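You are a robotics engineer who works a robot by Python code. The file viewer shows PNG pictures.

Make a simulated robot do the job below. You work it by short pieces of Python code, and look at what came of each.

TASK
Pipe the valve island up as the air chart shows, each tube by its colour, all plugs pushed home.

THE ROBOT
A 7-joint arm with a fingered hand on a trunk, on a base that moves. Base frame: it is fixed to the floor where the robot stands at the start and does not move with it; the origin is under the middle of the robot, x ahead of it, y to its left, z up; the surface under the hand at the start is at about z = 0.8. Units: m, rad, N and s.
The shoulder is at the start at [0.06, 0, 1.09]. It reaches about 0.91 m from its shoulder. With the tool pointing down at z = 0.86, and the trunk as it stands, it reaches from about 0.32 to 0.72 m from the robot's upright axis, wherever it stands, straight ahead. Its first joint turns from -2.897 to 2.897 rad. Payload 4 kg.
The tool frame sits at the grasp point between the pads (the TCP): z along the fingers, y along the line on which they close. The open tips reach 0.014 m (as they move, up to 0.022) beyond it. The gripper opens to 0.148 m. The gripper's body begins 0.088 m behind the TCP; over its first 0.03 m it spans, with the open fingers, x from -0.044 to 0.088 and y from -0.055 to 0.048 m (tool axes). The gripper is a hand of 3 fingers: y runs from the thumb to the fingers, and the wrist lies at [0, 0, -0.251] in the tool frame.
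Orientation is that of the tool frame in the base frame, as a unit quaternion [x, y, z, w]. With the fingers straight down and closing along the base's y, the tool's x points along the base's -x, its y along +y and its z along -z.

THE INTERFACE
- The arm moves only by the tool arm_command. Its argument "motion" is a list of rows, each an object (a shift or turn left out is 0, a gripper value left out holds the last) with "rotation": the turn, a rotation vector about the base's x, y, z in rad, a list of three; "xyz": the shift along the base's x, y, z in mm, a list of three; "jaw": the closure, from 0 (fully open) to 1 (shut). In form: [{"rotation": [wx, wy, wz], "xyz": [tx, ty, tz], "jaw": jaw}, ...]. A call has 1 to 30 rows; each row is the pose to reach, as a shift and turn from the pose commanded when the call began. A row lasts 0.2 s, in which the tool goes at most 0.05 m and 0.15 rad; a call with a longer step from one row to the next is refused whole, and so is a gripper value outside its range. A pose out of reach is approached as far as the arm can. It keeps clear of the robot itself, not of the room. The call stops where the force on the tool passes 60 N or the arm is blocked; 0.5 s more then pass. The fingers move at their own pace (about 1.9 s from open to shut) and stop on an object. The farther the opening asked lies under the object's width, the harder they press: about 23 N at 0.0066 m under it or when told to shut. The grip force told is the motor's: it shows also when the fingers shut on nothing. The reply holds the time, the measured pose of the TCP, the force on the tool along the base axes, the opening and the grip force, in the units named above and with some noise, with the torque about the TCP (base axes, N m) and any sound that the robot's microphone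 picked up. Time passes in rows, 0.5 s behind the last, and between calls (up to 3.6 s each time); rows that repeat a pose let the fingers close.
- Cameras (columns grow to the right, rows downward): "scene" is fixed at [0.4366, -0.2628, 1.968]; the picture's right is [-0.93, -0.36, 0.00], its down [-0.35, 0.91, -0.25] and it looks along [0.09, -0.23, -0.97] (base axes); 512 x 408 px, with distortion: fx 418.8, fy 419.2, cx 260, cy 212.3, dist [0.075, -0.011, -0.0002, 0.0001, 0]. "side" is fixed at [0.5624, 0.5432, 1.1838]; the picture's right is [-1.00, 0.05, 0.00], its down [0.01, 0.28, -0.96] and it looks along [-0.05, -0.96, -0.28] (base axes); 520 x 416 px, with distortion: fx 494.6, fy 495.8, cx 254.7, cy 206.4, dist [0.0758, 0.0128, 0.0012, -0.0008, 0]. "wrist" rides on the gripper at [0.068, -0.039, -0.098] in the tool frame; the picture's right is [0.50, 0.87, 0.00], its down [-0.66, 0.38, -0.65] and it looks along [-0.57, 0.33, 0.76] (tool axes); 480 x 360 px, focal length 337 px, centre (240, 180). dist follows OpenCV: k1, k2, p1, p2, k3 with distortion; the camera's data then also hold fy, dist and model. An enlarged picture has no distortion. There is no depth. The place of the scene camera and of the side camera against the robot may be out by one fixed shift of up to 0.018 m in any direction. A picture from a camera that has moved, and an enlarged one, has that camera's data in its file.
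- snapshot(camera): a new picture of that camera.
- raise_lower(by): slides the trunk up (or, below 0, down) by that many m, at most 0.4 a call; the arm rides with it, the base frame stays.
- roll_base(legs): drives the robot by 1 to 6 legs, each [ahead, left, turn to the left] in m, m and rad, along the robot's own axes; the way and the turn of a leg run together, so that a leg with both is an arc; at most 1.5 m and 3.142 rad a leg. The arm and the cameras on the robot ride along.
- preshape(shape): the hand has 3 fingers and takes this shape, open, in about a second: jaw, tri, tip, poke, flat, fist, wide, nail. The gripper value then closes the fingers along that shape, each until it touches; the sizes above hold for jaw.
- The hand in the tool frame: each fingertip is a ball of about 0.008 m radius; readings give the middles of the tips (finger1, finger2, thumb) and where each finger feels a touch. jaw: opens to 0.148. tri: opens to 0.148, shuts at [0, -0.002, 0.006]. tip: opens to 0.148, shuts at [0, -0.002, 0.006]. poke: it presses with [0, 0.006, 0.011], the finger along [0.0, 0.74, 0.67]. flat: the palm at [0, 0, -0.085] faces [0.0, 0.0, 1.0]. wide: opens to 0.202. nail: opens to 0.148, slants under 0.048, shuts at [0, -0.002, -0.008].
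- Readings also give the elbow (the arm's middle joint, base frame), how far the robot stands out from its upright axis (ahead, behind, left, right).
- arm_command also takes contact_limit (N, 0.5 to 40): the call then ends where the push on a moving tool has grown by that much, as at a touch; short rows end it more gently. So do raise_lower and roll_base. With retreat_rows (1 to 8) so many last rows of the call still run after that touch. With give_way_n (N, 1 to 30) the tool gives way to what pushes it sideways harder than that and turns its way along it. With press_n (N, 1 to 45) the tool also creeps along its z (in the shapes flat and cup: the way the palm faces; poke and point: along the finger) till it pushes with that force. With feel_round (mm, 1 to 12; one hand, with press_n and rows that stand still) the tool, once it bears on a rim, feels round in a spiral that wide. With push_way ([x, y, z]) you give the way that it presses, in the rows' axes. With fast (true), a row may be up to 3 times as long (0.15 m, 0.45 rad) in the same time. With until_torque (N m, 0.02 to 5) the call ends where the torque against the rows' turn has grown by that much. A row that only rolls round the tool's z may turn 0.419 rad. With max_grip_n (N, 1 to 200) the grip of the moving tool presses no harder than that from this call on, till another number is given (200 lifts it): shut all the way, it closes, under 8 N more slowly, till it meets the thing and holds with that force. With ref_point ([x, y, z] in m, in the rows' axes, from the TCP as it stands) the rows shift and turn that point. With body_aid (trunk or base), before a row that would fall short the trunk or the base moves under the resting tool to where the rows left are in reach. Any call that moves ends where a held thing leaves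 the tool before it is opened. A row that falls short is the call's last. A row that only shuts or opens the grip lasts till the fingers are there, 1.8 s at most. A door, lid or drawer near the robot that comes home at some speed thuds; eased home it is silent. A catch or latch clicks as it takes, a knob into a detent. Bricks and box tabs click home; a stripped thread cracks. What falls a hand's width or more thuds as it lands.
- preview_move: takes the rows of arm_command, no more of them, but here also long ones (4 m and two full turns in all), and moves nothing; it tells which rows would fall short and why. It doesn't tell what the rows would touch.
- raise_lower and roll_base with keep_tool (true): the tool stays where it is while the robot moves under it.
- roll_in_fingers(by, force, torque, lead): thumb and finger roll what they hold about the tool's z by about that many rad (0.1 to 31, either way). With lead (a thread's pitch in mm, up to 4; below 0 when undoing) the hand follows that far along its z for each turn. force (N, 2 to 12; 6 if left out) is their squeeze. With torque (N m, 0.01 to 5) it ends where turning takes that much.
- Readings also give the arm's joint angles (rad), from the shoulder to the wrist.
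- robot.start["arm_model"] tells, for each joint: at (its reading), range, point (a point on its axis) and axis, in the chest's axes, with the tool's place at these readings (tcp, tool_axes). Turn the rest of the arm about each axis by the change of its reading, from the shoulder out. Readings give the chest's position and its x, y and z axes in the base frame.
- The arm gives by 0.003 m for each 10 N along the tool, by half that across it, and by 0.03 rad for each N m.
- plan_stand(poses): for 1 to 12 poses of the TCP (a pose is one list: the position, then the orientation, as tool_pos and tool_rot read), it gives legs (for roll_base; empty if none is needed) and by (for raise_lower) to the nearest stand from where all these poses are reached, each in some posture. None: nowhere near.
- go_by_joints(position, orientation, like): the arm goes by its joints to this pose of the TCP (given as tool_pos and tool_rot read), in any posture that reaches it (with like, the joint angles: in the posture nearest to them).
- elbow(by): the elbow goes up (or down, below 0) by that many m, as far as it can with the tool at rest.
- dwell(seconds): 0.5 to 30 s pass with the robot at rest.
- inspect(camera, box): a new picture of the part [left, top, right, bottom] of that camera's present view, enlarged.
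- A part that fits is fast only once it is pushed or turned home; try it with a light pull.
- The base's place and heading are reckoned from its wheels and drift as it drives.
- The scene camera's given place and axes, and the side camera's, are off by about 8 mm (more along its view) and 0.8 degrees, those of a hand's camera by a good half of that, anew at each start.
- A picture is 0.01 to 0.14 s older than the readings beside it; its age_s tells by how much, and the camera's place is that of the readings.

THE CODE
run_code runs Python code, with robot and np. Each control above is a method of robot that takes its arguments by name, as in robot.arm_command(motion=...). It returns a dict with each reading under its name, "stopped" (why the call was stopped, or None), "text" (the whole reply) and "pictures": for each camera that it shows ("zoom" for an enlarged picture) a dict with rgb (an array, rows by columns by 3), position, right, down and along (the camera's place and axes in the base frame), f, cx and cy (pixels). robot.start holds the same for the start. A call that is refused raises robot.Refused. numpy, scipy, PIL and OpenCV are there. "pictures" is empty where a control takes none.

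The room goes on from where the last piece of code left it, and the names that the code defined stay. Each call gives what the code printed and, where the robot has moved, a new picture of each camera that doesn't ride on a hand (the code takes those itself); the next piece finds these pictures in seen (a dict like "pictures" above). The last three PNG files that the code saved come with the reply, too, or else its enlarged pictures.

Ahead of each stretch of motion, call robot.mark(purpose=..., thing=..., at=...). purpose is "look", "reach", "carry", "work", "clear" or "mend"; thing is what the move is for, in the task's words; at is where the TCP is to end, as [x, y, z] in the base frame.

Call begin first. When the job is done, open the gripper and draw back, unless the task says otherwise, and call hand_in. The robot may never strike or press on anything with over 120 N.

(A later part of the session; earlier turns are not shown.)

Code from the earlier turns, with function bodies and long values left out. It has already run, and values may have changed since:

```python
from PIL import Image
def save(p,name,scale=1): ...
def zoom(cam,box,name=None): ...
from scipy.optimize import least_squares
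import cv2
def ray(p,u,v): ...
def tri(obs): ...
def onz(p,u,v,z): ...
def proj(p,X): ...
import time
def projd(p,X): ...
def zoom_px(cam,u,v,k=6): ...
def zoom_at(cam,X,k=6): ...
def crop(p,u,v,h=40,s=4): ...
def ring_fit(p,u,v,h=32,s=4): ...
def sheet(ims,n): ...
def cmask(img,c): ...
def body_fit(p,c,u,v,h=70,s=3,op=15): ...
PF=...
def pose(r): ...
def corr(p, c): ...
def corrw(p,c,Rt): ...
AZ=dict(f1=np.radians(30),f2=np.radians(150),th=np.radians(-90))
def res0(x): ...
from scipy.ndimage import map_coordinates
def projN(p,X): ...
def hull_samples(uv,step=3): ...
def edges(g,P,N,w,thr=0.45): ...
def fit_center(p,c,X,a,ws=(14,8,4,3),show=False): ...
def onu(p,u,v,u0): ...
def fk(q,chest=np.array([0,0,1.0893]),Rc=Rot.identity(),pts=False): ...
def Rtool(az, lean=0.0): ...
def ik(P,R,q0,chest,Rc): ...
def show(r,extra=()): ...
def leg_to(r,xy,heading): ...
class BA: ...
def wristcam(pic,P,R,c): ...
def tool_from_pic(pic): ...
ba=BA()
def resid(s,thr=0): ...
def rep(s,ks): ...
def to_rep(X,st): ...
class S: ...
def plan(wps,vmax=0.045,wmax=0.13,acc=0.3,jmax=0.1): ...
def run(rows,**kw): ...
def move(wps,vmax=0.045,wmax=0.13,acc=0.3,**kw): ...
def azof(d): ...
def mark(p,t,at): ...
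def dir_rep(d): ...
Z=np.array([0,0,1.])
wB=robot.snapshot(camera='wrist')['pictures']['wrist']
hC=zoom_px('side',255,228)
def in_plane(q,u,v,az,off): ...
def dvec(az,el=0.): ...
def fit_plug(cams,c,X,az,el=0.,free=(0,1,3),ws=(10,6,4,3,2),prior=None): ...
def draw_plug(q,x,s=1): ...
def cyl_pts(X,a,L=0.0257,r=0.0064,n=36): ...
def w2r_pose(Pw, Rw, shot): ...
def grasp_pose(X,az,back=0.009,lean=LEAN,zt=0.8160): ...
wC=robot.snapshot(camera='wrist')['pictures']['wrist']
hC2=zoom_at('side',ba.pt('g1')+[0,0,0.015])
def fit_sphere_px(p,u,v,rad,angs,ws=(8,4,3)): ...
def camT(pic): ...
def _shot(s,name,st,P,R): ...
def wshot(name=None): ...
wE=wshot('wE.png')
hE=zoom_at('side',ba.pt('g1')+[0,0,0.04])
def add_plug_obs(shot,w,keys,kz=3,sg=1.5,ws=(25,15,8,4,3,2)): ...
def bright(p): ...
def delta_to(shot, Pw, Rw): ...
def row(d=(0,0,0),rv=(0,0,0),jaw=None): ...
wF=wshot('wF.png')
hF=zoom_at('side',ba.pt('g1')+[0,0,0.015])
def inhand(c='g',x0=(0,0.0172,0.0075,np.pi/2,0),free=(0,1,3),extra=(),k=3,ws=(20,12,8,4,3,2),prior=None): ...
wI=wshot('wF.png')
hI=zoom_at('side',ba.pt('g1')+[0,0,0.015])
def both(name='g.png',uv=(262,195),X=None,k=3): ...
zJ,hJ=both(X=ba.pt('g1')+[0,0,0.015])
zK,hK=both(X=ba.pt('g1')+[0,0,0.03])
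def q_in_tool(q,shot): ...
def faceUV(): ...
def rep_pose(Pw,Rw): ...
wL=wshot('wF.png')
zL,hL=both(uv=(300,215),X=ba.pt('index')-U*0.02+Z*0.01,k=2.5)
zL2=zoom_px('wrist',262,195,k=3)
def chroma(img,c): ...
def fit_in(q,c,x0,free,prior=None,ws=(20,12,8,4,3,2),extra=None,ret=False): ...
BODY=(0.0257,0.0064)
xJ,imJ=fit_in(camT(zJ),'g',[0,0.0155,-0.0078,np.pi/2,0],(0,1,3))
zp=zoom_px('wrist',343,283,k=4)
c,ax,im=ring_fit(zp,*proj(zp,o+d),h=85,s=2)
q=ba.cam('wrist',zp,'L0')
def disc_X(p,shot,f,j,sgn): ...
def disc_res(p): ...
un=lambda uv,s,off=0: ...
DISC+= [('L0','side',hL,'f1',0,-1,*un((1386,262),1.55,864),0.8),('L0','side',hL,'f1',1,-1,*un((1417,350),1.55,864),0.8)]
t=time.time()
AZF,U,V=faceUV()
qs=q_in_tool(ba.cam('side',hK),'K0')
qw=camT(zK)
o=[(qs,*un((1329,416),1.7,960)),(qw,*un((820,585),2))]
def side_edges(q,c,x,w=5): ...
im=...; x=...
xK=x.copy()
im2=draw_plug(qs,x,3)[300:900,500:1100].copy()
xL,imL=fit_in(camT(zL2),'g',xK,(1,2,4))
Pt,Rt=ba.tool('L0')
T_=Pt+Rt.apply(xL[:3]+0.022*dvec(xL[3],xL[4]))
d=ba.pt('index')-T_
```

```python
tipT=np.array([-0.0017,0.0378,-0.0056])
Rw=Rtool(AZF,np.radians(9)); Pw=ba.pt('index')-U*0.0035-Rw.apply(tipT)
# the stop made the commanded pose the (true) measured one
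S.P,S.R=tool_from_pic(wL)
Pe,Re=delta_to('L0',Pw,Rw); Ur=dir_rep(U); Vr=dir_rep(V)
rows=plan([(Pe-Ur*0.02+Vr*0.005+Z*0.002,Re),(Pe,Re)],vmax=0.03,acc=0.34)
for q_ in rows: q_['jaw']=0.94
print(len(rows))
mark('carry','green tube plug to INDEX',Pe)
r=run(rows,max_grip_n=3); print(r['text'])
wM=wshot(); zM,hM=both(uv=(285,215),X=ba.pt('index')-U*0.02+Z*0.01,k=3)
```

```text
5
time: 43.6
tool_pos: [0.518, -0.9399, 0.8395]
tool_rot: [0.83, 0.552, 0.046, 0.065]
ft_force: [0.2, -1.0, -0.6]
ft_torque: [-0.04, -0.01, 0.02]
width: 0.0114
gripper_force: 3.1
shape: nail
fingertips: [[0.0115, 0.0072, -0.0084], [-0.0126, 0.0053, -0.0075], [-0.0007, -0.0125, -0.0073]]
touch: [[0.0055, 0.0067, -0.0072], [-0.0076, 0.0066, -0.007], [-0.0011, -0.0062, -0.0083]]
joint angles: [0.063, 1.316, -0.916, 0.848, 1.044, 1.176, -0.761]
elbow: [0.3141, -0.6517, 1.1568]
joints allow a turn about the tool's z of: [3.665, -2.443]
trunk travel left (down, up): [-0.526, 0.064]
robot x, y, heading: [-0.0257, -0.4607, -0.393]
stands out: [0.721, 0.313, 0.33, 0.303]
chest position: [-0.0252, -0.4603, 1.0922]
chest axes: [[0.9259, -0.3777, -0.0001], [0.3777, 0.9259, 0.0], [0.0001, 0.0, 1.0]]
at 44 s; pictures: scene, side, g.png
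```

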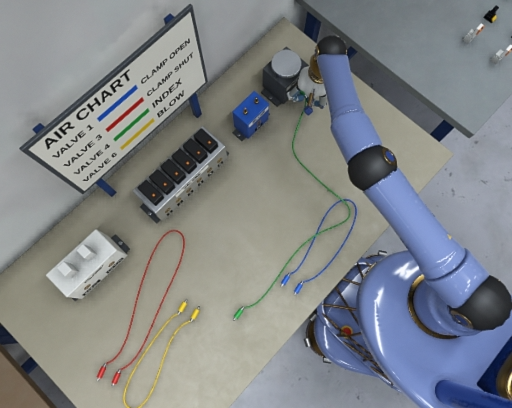

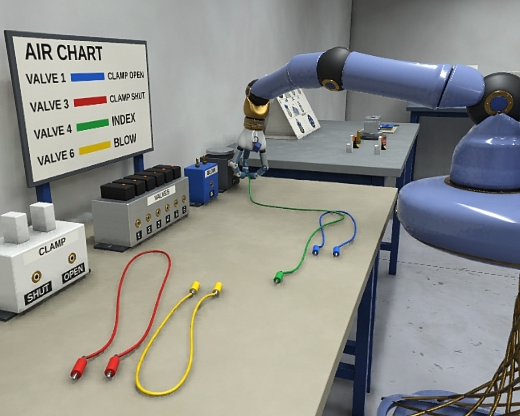

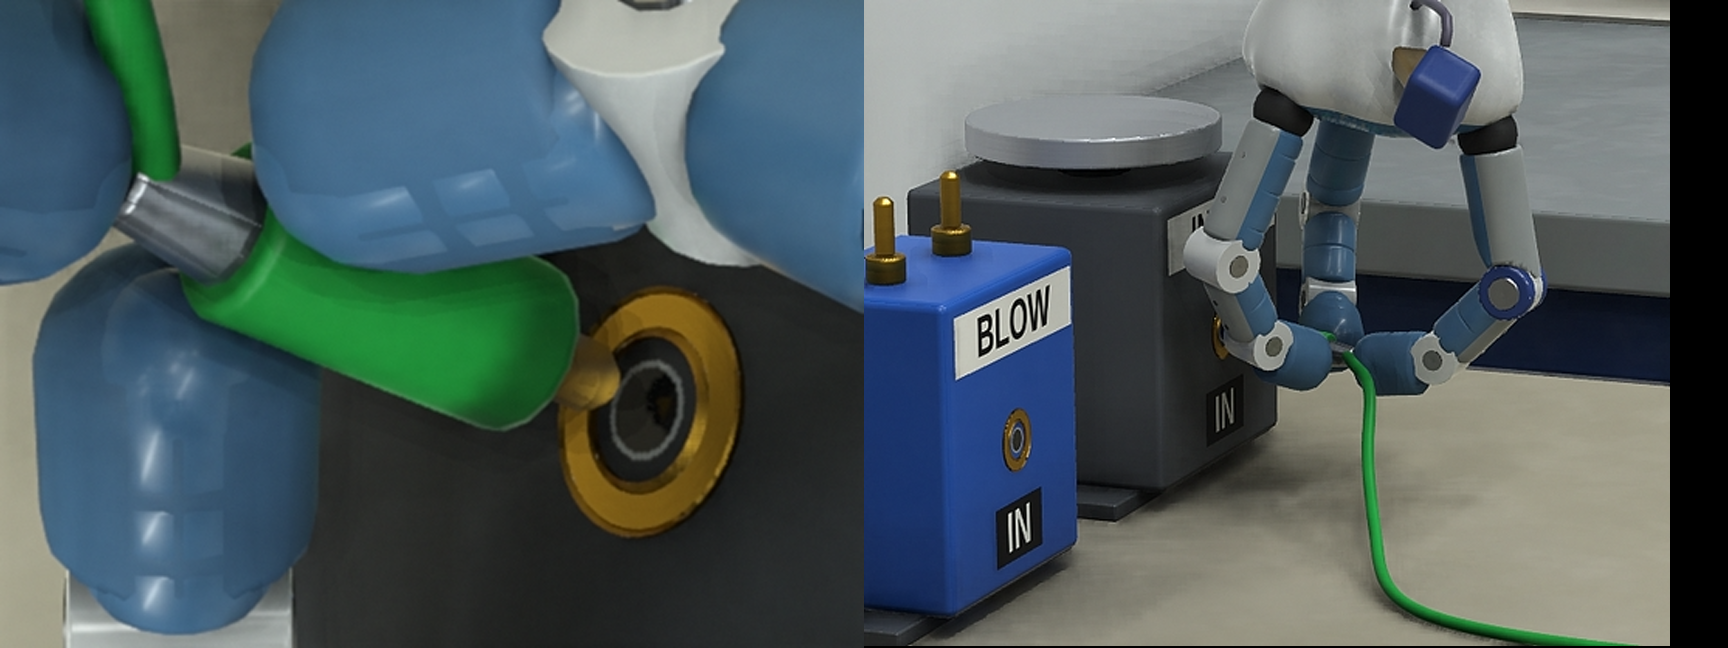

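```python
ba.shot('M0','A',*tool_from_pic(wM)); save(wM,'wF.png',2)
def ring_pts(X,r=0.0095,n=60):
    th=np.linspace(0,2*np.pi,n,endpoint=False); return X+r*(np.outer(np.cos(th),V)+np.outer(np.sin(th),Z))
def fit_ring(q,X,ws=(30,15,8,4,3),r=0.0095):
    f=np.asarray(q['rgb']).astype(float); g=cv2.GaussianBlur((f[...,0]-f[...,2])/(f.sum(2)+30),(0,0),0.8); uv=projN(q,ring_pts(X,r)); c0=proj(q,X); sh=np.zeros(2); sc=1.
    for w in ws:
        P,N=hull_samples(c0+sh+(uv-c0)*sc,3); s_=np.arange(-w,w+.01,0.25); E=[];NN=[]
        for p,n in zip(P,N):
            pr=map_coordinates(g,[p[1]+s_*n[1],p[0]+s_*n[0]],order=1,mode='nearest'); idx=np.where((pr[:-1]>=0.13)&(pr[1:]<0.13))[0]
            if len(idx)==0: continue
            i=idx[-1] if w>8 else idx[np.argmin(abs(s_[idx]))]; E.append(p+n*s_[i]); NN.append(n)
        E=np.array(E); NN=np.array(NN); sup=((uv-c0)@NN.T).max(0); e=((E-c0)*NN).sum(1)
        s=least_squares(lambda y:NN@y[:2]+y[2]*sup-e,np.r_[sh,sc],loss='cauchy',f_scale=max(0.7,w/8)).x; sh=s[:2]; sc=s[2]
    return c0+sh,sc,E
q=ba.cam('wrist',zM,'M0'); c,sc,E=fit_ring(q,ba.pt('index')); print(c,proj(q,ba.pt('index')),sc)
qq=ba.cam('wrist',zp,'L0'); cL,scL,_=fit_ring(qq,ba.pt('index')); print(cL,proj(qq,ba.pt('index')),scL)
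xM,im=fit_in(camT(zM),'g',xL,(1,2,4)); xM2,_=fit_in(camT(zM),'g',xL,(0,1,2,3,4),prior=[.0003,.002,.003,.03,.1])
for e in E: cv2.circle(im,(int(round(e[0]*2+.5)),int(round(e[1]*2+.5))),1,(0,255,255),-1)
cv2.circle(im,(int(round(c[0]*2+.5)),int(round(c[1]*2+.5))),3,(0,255,255),1)
Image.fromarray(im).save('g.png'); save(hM,'hC.png',2)
```

```text
[358.1245 227.3748] [351.1381 228.0781] 1.0269260151708262
[241.2151 179.4743] [242.5262 180.948 ] 1.013675029169691
in hand [-1.72 15.82 -5.75] [88.5  0.1] res 0.19 106 tip [-1.15 37.81 -5.72]
in hand [-1.72 15.82 -5.66] [88.3 -0.8] res 0.28 108 tip [-1.09 37.81 -5.96]
at 44 s; pictures: wF.png, g.png, hC.png
```

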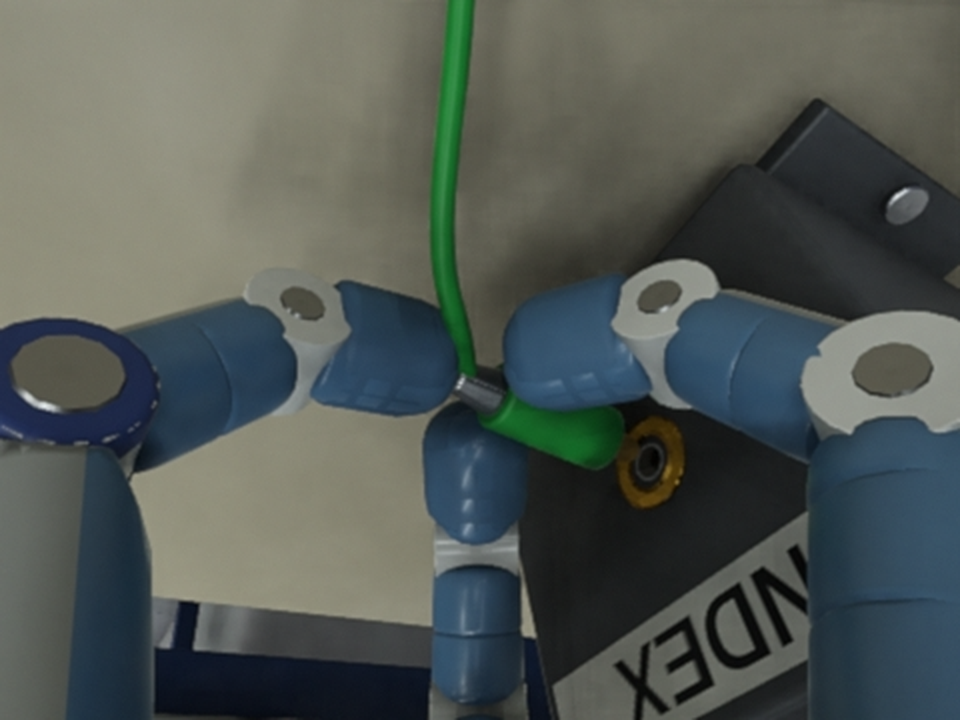

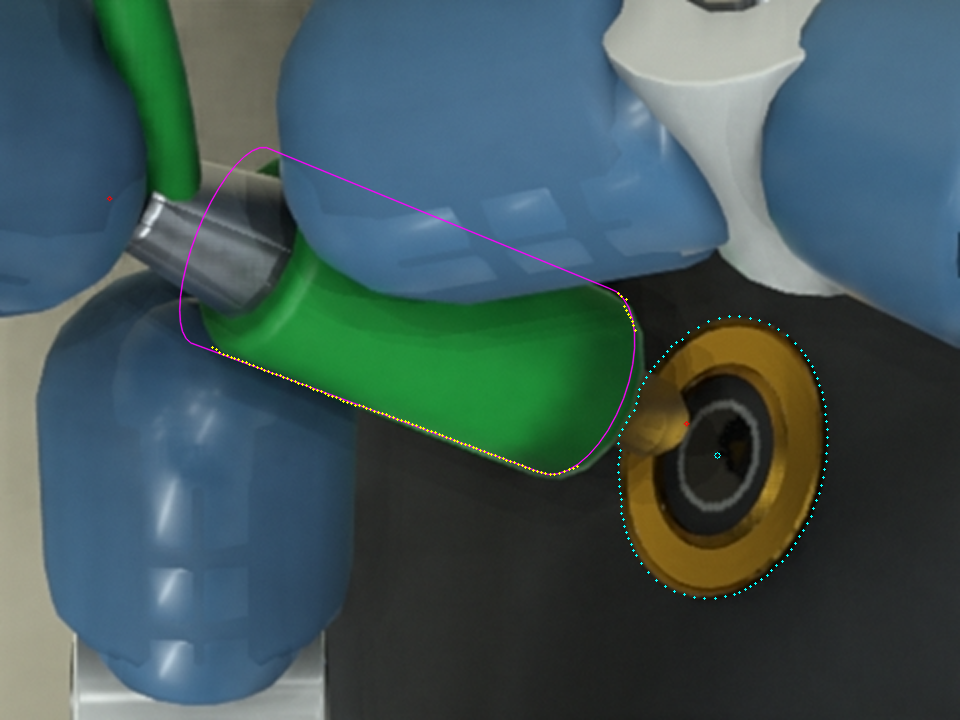

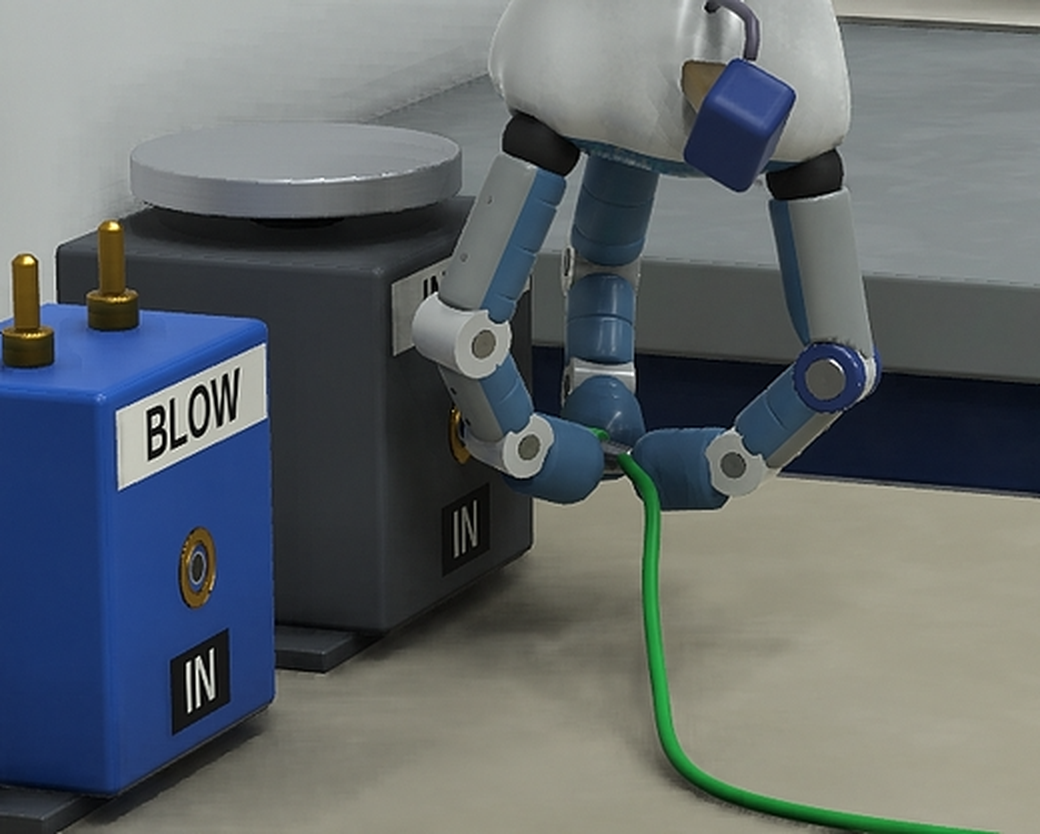

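```python
ba.obs.append(('index','wrist',zM,*c,1.5,'M0')); ba.add('j_M0',ba.p['j_L0'],0.003)
DISC+=[('M0','wrist',wM,'f1',1,-1,*un((659,296),2),1.),('M0','wrist',wM,'f1',0,-1,*un((892,370),2),1.5),
       ('M0','side',hM,'f1',0,-1,*un((483,345),2),0.6),('M0','side',hM,'f1',1,-1,*un((528,447),2),0.6)]
print(ba.solve(free=['n_M0','j_M0','n_L0','j_L0','st_A']),ba.p['n_M0'],ba.sd['n_M0'],ba.p['j_M0']); print(np.round(disc_res(ba.p)[-8:],1))
def pts_extra(q,tip,cone,xp,sx=0.0004):
    def f(xx):
        a=dvec(xx[3],xx[4]); pinch=xx[:3]-a*0.009
        return np.r_[(proj(q,xx[:3]+a*0.0218)-tip)*2,(proj(q,xx[:3]-a*0.0215)-cone)*2,(pinch[0]-xp)/sx*6]
    return f
qk=camT(zK); xK2,_=fit_in(qk,'g',xK,(0,1,2,3,4),extra=pts_extra(qk,un((822,585),2),un((268,345),2),-0.0015))
qm=camT(zM)
for xp in (-0.001,-0.002): xM,im=fit_in(qm,'g',xL,(0,1,2,3,4),extra=pts_extra(qm,un((677,422),2),un((145,218),2),xp))
Pt,Rt=ba.tool('M0'); T_=Pt+Rt.apply(xM[:3]+0.0218*dvec(xM[3],xM[4])); d=ba.pt('index')-T_; print('port - tip (u,v,z) mm',d@U*1000,d@V*1000,d[2]*1000, Rt.apply(dvec(xM[3],xM[4]))@np.c_[U,V,Z])
Image.fromarray(im).save('g.png')
```

```text
(np.float64(29.847659347607458), 389) [-0.001  -0.      0.     -0.0003 -0.0003  0.0004] [0.0004 0.0005 0.0003 0.0019 0.002  0.0019] [ 0.0548 -0.0432  0.0353 -0.0156]
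[ 0.1  0.2 -0.5 -0.2 -0.6 -0.5 -0.   0.2]
in hand [-1.73 16.25 -7.63] [88.5 -2.7] res 0.7 127 tip [-1.16 38.21 -8.66]
in hand [-1.9  17.17 -5.54] [95.7  7.6] res 0.25 110 tip [-4.05 38.87 -2.63]
in hand [-2.75 17.88 -4.58] [94.7  6.7] res 0.2 110 tip [-4.54 39.66 -2.  ]
port - tip (u,v,z) mm 1.4684342944316668 1.9769093750177562 4.176912090605556 [ 0.9964 -0.0763  0.0374]
at 44 s; pictures: g.png
```

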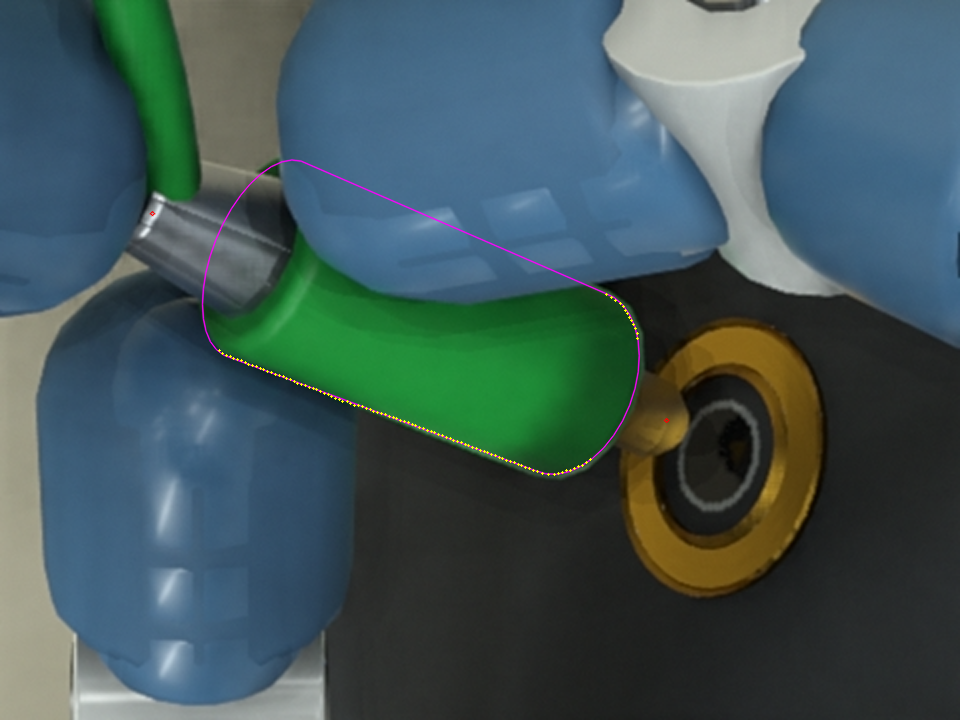

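```python
def big(p,box,s):
    im=Image.fromarray(np.clip(255*(np.asarray(p['rgb'])/255.)**0.7,0,255).astype(np.uint8)).crop(box); return np.array(im.resize((im.width*s,im.height*s),Image.BICUBIC))
print([(round(z['cx'],1),round(z['cy'],1),z['f']) for z in (zJ,zK,zM)])
Image.fromarray(sheet([big(zJ,(100,130,220,250),5),big(zJ,(330,210,450,330),5),big(zM,(45,65,165,185),5),big(zM,(255,130,375,250),5)],2)).save('g.png')
Image.fromarray(big(hM,(280,200,340,250),12)).save('hC.png')
```

```text
[(174.0, 135.0, 1009.9), (174.0, 135.0, 1009.9), (105.0, 75.0, 1009.9)]
at 44 s; pictures: g.png, hC.png
```

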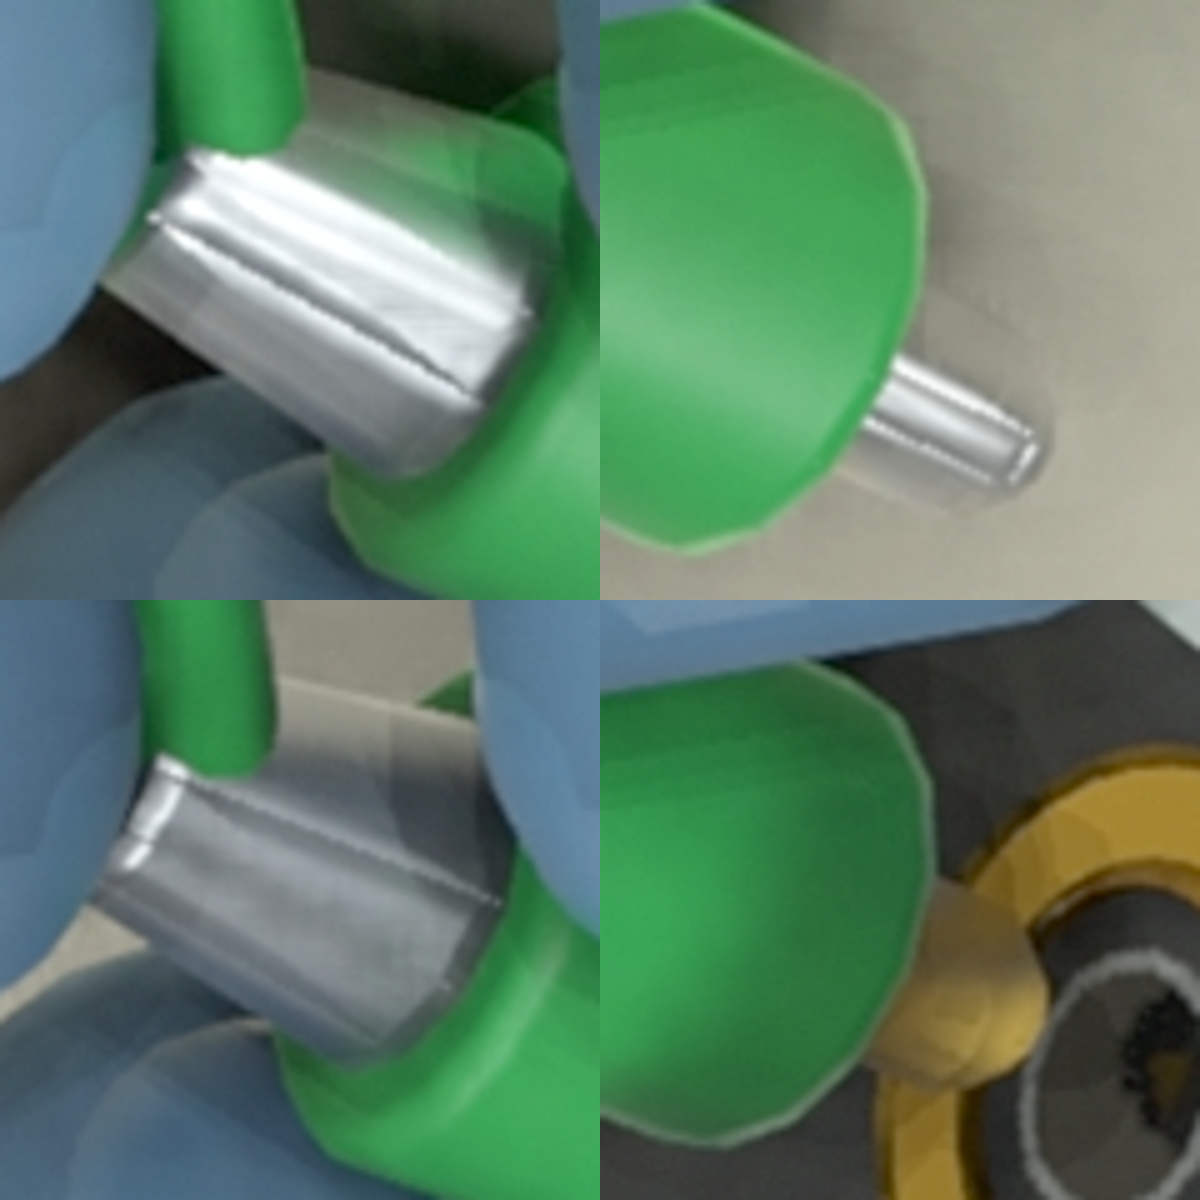

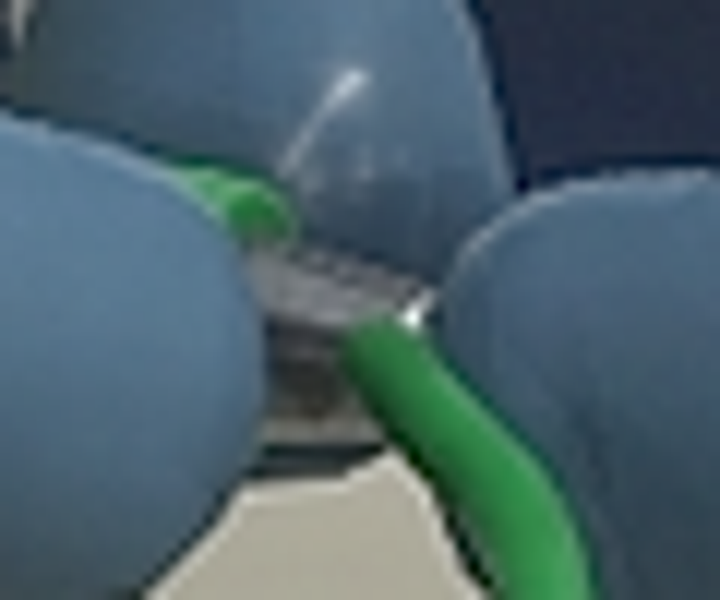

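```python
def rings(x,parts):
    a=dvec(x[3],x[4]); e1=np.cross(a,Z); e1/=np.linalg.norm(e1); e2=np.cross(a,e1); th=np.linspace(0,2*np.pi,72,endpoint=False)
    return np.concatenate([x[:3]+a*s+r_*(np.outer(np.cos(th),e1)+np.outer(np.sin(th),e2)) for s,r_ in parts])
PART=dict(body=[(-.0125,.0065),(-.013,.006),(.0125,.0065),(.013,.006)],pin=[(.0203,.0026),(.0218,.0015)],cone=[(-.0215,.0027)])
s7=np.sqrt(.5)
FEAT=[('body',(-s7,s7),(173,243.4),(110,176)),('body',(0,1),(348,321),(279,239.6)),('body',(1,0),(396,252),(322,176)),('body',(s7,s7),(376,304),(294,235)),('body',(s7,-s7),(384,229),(309,147)),
('body',(-.35,.937),(173,243.4),(110,176)),('pin',(1,0),(420.8,300),(344.4,210)),('pin',(0,1),(400,312.6),(325,228.4)),('cone',(-s7,s7),(120,187),(62.6,125.6)),('cone',(-.5,.866),(120,187),(62.6,125.6))]
def sup(q,x,col): return np.array([(np.array(f[col])-0.5)@f[1]-(projN(q,rings(x,PART[f[0]]))@f[1]).max() for f in FEAT])
qj=camT(zJ); qs=q_in_tool(ba.cam('side',hM),'M0')
for zj in (-0.0080,-0.0087,-0.0094):
    s=least_squares(lambda y:sup(qj,np.array([y[0],y[1],zj,y[2],0]),2),[-.002,.016,1.58],x_scale=[.001,.001,.03]); off=s.fun; print('J',s.x[:2]*1000,np.degrees(s.x[2]),np.round(off,1))
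    f=lambda y:np.r_[sup(qm,y,3)-off,(proj(qs,y[:3]-0.0215*dvec(y[3],y[4]))-[312.8,230.0])*[0.5,2]]
    s=least_squares(f,[-.002,.016,-.005,1.6,.1],x_scale=[.001,.001,.001,.03,.03]); y=s.x; tip=y[:3]+0.0218*dvec(y[3],y[4])
    d=ba.pt('index')-(Pt+Rt.apply(tip)); print('  M',y[:3]*1000,np.degrees(y[3:]),np.round(s.fun,1),'tip',tip*1000,'d',np.round([d@U*1000,d@V*1000,d[2]*1000],1))
```

```text
J [-1.9424 17.2706] 91.87458462184493 [-0.2  2.7  1.1  0.8 -2.7 -9.7 -2.7  3.1  1.2 -0.3]
  M [-2.6332 18.4713 -4.7463] [93.8306  7.3597] [ 0.4 -0.8 -2.1 -1.4  1.8  5.9  1.5  0.9 -2.1 -2.5 -0.5 -0.1] tip [-4.0776 40.0434 -1.9537] d [0.9 1.5 4.2]
J [-1.2845 16.6337] 92.08643468472263 [ -0.7   2.6   1.    1.   -3.1 -10.   -2.8   2.9   1.    0.2]
  M [-2.454  18.2747 -4.9411] [93.7808  7.2015] [ 0.7 -0.8 -2.  -1.4  2.1  6.3  1.4  0.9 -2.1 -2.8 -0.3 -0.3] tip [-3.8801 39.8557 -2.2083] d [1.1 1.3 3.9]
J [-0.6267 15.9972] 92.29829917336086 [ -1.2   2.6   0.9   1.1  -3.5 -10.3  -2.8   2.8   0.8   0.7]
  M [-2.2665 18.0628 -5.1434] [93.6942  6.9944] [ 1.  -0.8 -1.9 -1.5  2.4  6.7  1.2  0.9 -2.1 -3.2 -0.2 -0.4] tip [-3.6606 39.6556 -2.4888] d [1.4 1.1 3.7]
at 44 s; pictures: none, as the robot has not moved
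```

```python
FEAT=[f for i,f in enumerate(FEAT) if i!=5]
zj=-0.0087
s=least_squares(lambda y:sup(qj,np.array([y[0],y[1],zj,y[2],0]),2),[-.002,.016,1.58],x_scale=[.001,.001,.03]); off=s.fun; print('J',s.x[:2]*1000,np.degrees(s.x[2]),np.round(off,1))
for wz in (2,0.0):
    f=lambda y:np.r_[sup(qm,y,3)-off,(proj(qs,y[:3]-0.0215*dvec(y[3],y[4]))-[312.8,230.0])*[wz/4,wz],(1-wz/2)*((y[:3]-0.009*dvec(y[3],y[4]))[0]+0.0013)/0.0002]
    s=least_squares(f,[-.002,.016,-.005,1.6,.1],x_scale=[.001,.001,.001,.03,.03]); y=s.x; tip=y[:3]+0.0218*dvec(y[3],y[4])
    d=ba.pt('index')-(Pt+Rt.apply(tip)); print('  M',y[:3]*1000,np.degrees(y[3:]),np.round(s.fun,1),'tip',tip*1000,'d',np.round([d@U*1000,d@V*1000,d[2]*1000],1))
    print('  cone',(Pt+Rt.apply(y[:3]-0.0215*dvec(y[3],y[4]))-ba.pt('index'))@np.c_[U,V,Z]*1000, proj(qs,y[:3]-0.0215*dvec(y[3],y[4])))
q=ba.cam('side',hM); im=big(hM,(210,180,350,270),7).copy(); T=lambda uv:tuple(int(v) for v in (np.array(uv)+.5-[210,180])*7)
cv2.line(im,T(proj(q,ba.pt('index'))),T(proj(q,ba.pt('index')-U*0.05)),(255,0,255),1)
for p in projN(q,ring_pts(ba.pt('index'))): cv2.circle(im,T(p),1,(0,255,255),-1)
for p in projN(qs,rings(y,PART['cone']+PART['pin'][1:]+PART['body'][:1])): cv2.circle(im,T(p),1,(255,255,0),-1)
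Image.fromarray(im).save('g.png')
```

```text
J [-1.6263 16.868 ] 92.81413594300513 [-1.3  0.   1.7 -0.4 -0.4 -1.2 -0.1  1.3  0. ]
  M [-1.5623 17.1108 -6.0179] [94.1572  5.4171] [ 0.7 -0.2 -1.4  0.4  0.9  0.3  0.3 -1.2  0.7  0.5  0.1  0. ] tip [-3.1356 38.7563 -3.9599] d [2.5 0.6 2.4]
  cone [-45.5929   2.3079  -4.9872] [313.7599 230.0594]
  M [-1.887  17.3659 -5.6367] [93.8164  5.0517] [ 0.8 -0.1 -1.2  0.5  1.1  0.1  0.3 -1.3  0.6  0.   0.   0. ] tip [-3.3323 39.033  -3.7171] d [2.2 0.8 2.6]
  cone [-45.2793   1.8609  -5.4645] [313.501  230.7521]
at 44 s; pictures: g.png
```

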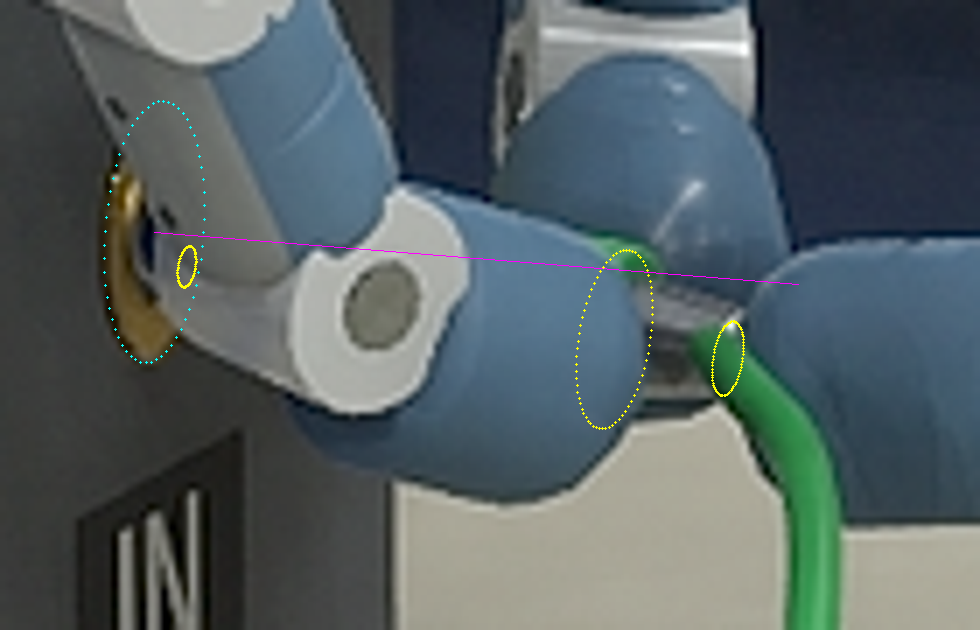

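```python
xM=np.array([-0.0017,0.0172,-0.0059,np.radians(94),np.radians(5.3)]); aT=dvec(xM[3],xM[4]); tipT=xM[:3]+0.0218*aT; pinT=xM[:3]-0.010*aT
port=ba.pt('index')
def pose_for(ptT,target,yaw,lean):
    Rw=Rtool(AZF+np.radians(yaw),np.radians(lean)); return target-Rw.apply(ptT),Rw
def rows_to(shot,poses,jaw=None):
    out=[]
    for Pw,Rw in poses:
        P,R=delta_to(shot,Pw,Rw); out.append(row((P-S.P)*1000,(R*S.R.inv()).as_rotvec(),jaw))
    return out
print('now',Rt.as_matrix().T@np.c_[U,V,Z])
ps=[pose_for(tipT,port+U*u+Z*z,yaw,lean) for u,z,yaw,lean in [(-.002,-.0008,1.5,9),(-.0012,0.0002,2.5,9),(0.0005,0.0002,2.5,9),(0.002,0.0002,2.5,9.3),(0.0035,0.0002,2.5,9.6)]]
rows=rows_to('M0',ps); print(np.round([q_['xyz'] for q_ in rows],1))
mark('work','green tube plug into INDEX',S.P+np.array(rows[-1]['xyz'])/1000)
r=run(rows,contact_limit=3.5); print(r['text'])
wN=wshot(); zN,hN=both(uv=(285,215),X=ba.pt('index')-U*0.02+Z*0.01,k=3)
```

```text
now [[-0.0053  1.      0.0046]
 [ 0.9879  0.0045  0.1551]
 [ 0.1551  0.0054 -0.9879]]
[[ 0.2 -0.3  1.6]
 [ 0.7 -1.2  2.6]
 [ 2.2 -1.8  2.6]
 [ 3.7 -2.4  2.4]
 [ 5.1 -3.1  2.2]]
time: 45.0
tool_pos: [0.5215, -0.9435, 0.8407]
tool_rot: [0.821, 0.566, 0.047, 0.069]
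ft_force: [-1.5, 1.5, -0.6]
ft_torque: [-0.02, 0.04, -0.03]
width: 0.0113
gripper_force: 2.6
shape: nail
fingertips: [[0.0119, 0.0069, -0.0081], [-0.0126, 0.0053, -0.0075], [-0.0007, -0.0125, -0.0073]]
touch: [[0.0061, 0.006, -0.0065], [-0.0065, 0.0058, -0.007], [-0.0012, -0.0067, -0.0082]]
joint angles: [0.077, 1.321, -0.911, 0.817, 1.037, 1.182, -0.777]
elbow: [0.3142, -0.6572, 1.1541]
joints allow a turn about the tool's z of: [3.84, -2.269]
trunk travel left (down, up): [-0.526, 0.064]
robot x, y, heading: [-0.0257, -0.4607, -0.393]
stands out: [0.725, 0.313, 0.33, 0.304]
chest position: [-0.0253, -0.4604, 1.0922]
chest axes: [[0.9259, -0.3777, 0.0], [0.3777, 0.9259, 0.0], [0.0, 0.0, 1.0]]
at 45 s; pictures: scene, side, g.png
```

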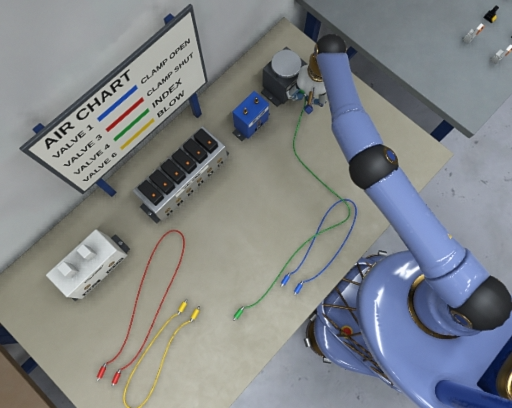

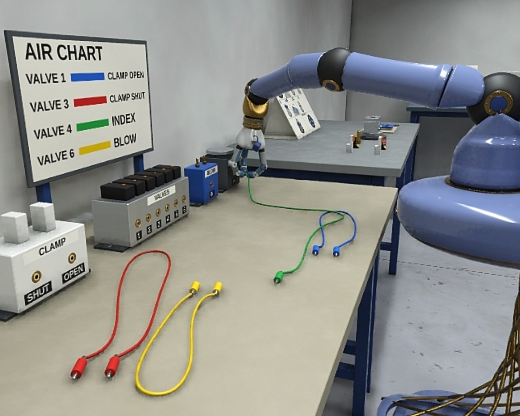

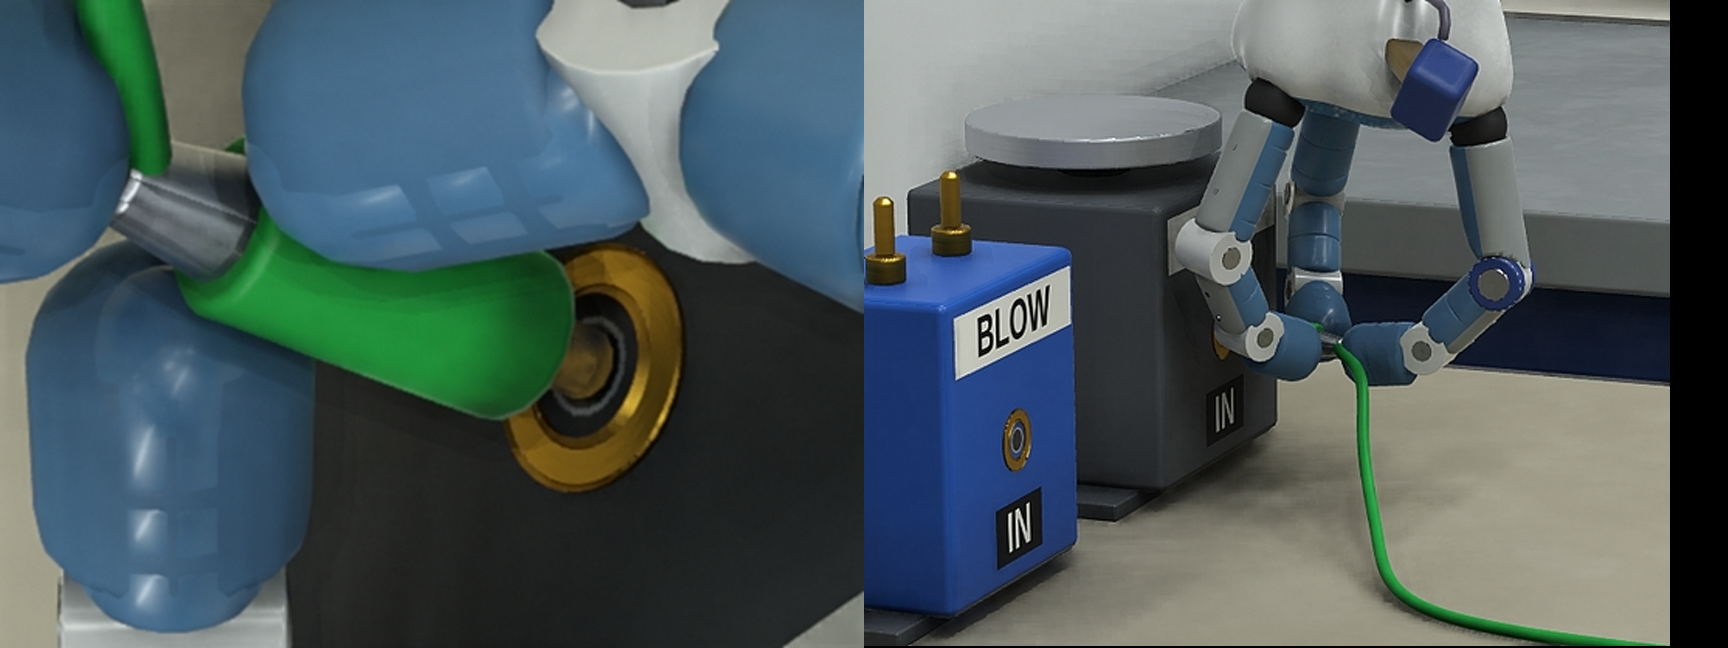

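```python
z6_=zoom_px('wrist',312,222,k=6); Image.fromarray(big(z6_,(0,0,480,360),2)).save('g.png')
ba.shot('N0','A',*tool_from_pic(wN)); save(wN,'wF.png',2); save(hN,'hC.png',2)
q=ba.cam('wrist',zN,'N0'); c,sc,E=fit_ring(q,ba.pt('index')); print(c,proj(q,ba.pt('index')),sc)
Pt,Rt=ba.tool('N0'); print((Pt+Rt.apply(tipT)-port)@np.c_[U,V,Z]*1000)
```

```text
[326.218  202.9071] [328.8677 207.4169] 1.0105667621283203
[ 2.3991 -0.8535 -0.416 ]
at 45 s; pictures: g.png, wF.png, hC.png
```

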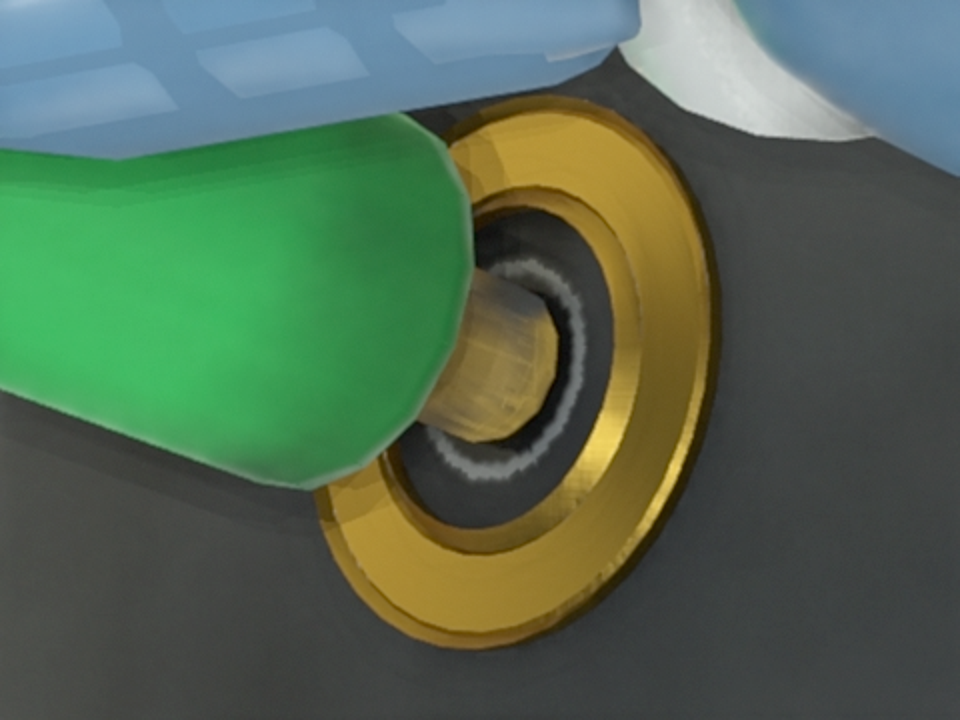

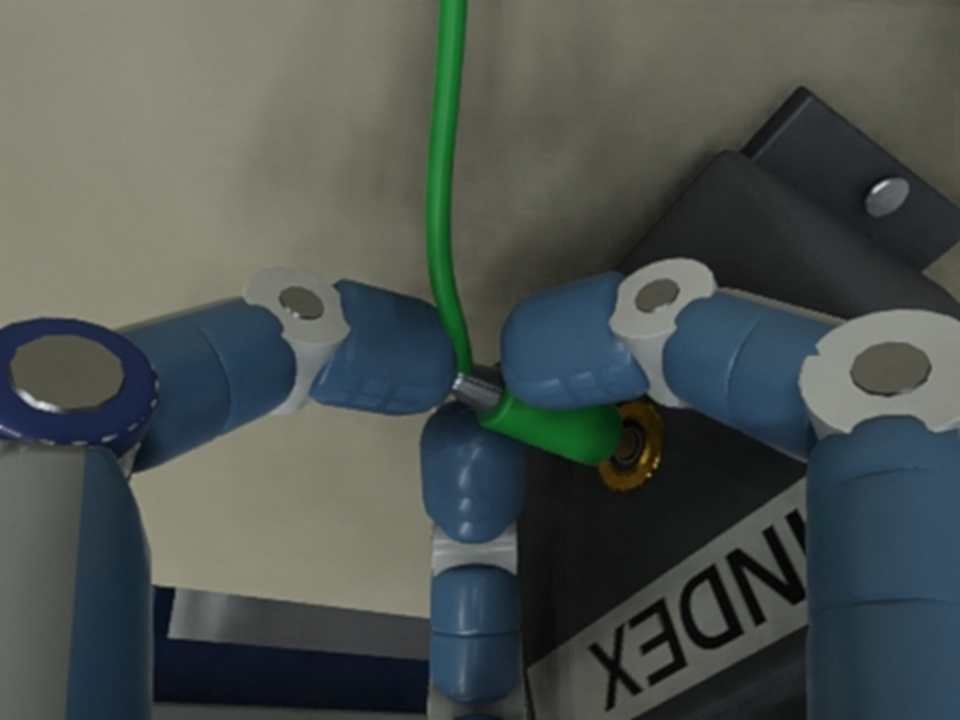

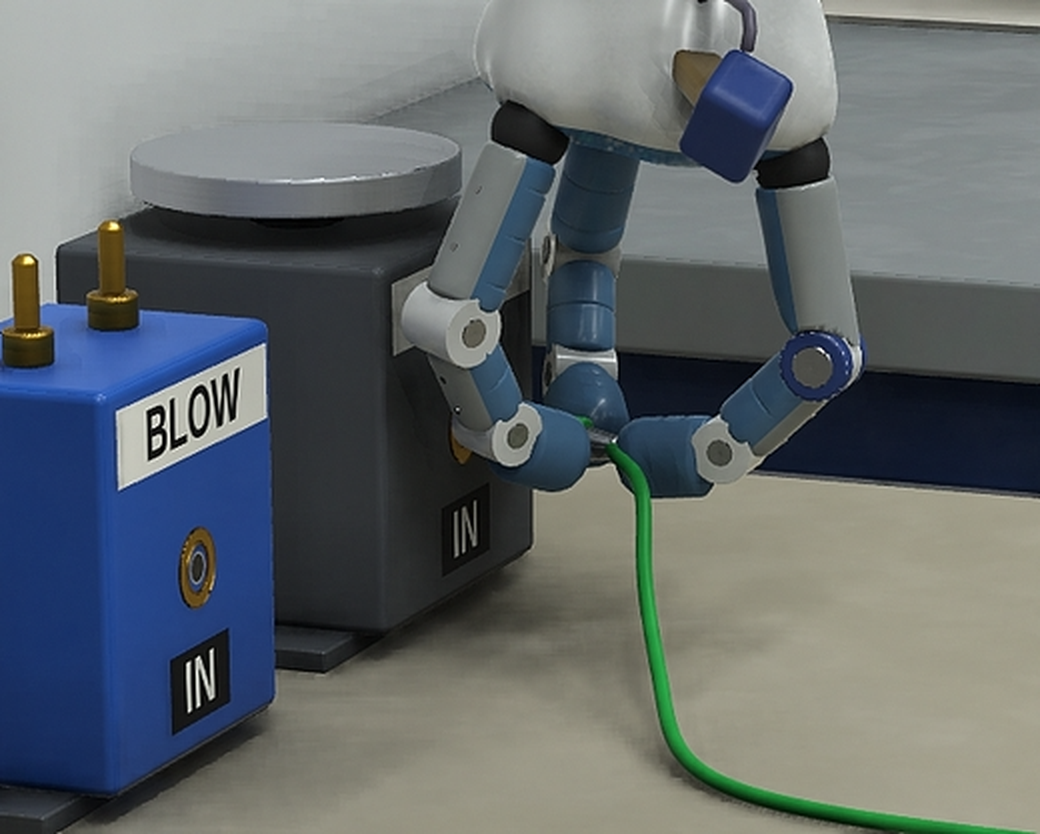

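```python
def pin_pose(e,z,yaw,lean,v=0.0): return pose_for(pinT,port+U*(e-0.0318)+Z*z+V*v,yaw,lean)
Pn,Rn=pose_for(tipT,port+U*0.0035+Z*0.0002,2.5,9.6); print((Pn+Rn.apply(pinT)-port)@np.c_[U,V,Z]*1000)
# commanded pose now is the last row's; steps are taken from that
def rows_from(P0_,R0_,poses,jaw=None):
    Rs,_=ba.T(S.st); return [row(Rs.inv().apply(Pw-P0_)*1000,Rs.inv().apply((Rw*R0_.inv()).as_rotvec()),jaw) for Pw,Rw in poses]
ps=[pin_pose(e,z,2.5,lean,v) for e,z,lean,v in [(.0045,-.0015,10.6,.0007),(.006,-.001,12,.0006),(.0075,-.0005,13.3,.0005)]]
rows=rows_from(Pn,Rn,ps); print(np.round([q_['xyz'] for q_ in rows],1))
r=run(rows+rows[-1:],contact_limit=9,max_grip_n=7); print(r['text']); Pn,Rn=ps[-1]
wN=wshot(); zN,hN=both(uv=(285,215),X=ba.pt('index')-U*0.02+Z*0.01,k=3)
```

```text
[-28.2007   0.8268  -2.1715]
[[ 0.9 -0.5  0.6]
 [ 2.4 -1.3  0.9]
 [ 4.  -2.   1.3]]
time: 46.0
tool_pos: [0.5251, -0.9441, 0.8432]
tool_rot: [0.817, 0.564, 0.067, 0.099]
ft_force: [-6.1, 3.5, -0.9]
ft_torque: [-0.01, 0.0, 0.03]
width: 0.0108
gripper_force: 6.4
shape: nail
fingertips: [[0.0129, 0.005, -0.0081], [-0.0121, 0.0052, -0.0086], [0.0001, -0.0127, -0.0094]]
touch: [[0.0066, 0.0059, -0.0078], [-0.006, 0.0046, -0.0065], [0.0001, -0.0073, -0.0065]]
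joint angles: [0.054, 1.279, -0.883, 0.925, 1.08, 1.089, -0.857]
elbow: [0.3158, -0.647, 1.165]
joints allow a turn about the tool's z of: [3.84, -2.269]
trunk travel left (down, up): [-0.526, 0.064]
robot x, y, heading: [-0.0258, -0.4607, -0.393]
stands out: [0.725, 0.313, 0.33, 0.304]
chest position: [-0.0256, -0.46, 1.0922]
chest axes: [[0.9259, -0.3778, 0.0003], [0.3778, 0.9259, -0.0002], [-0.0003, 0.0003, 1.0]]
at 46 s; pictures: scene, side, g.png
```

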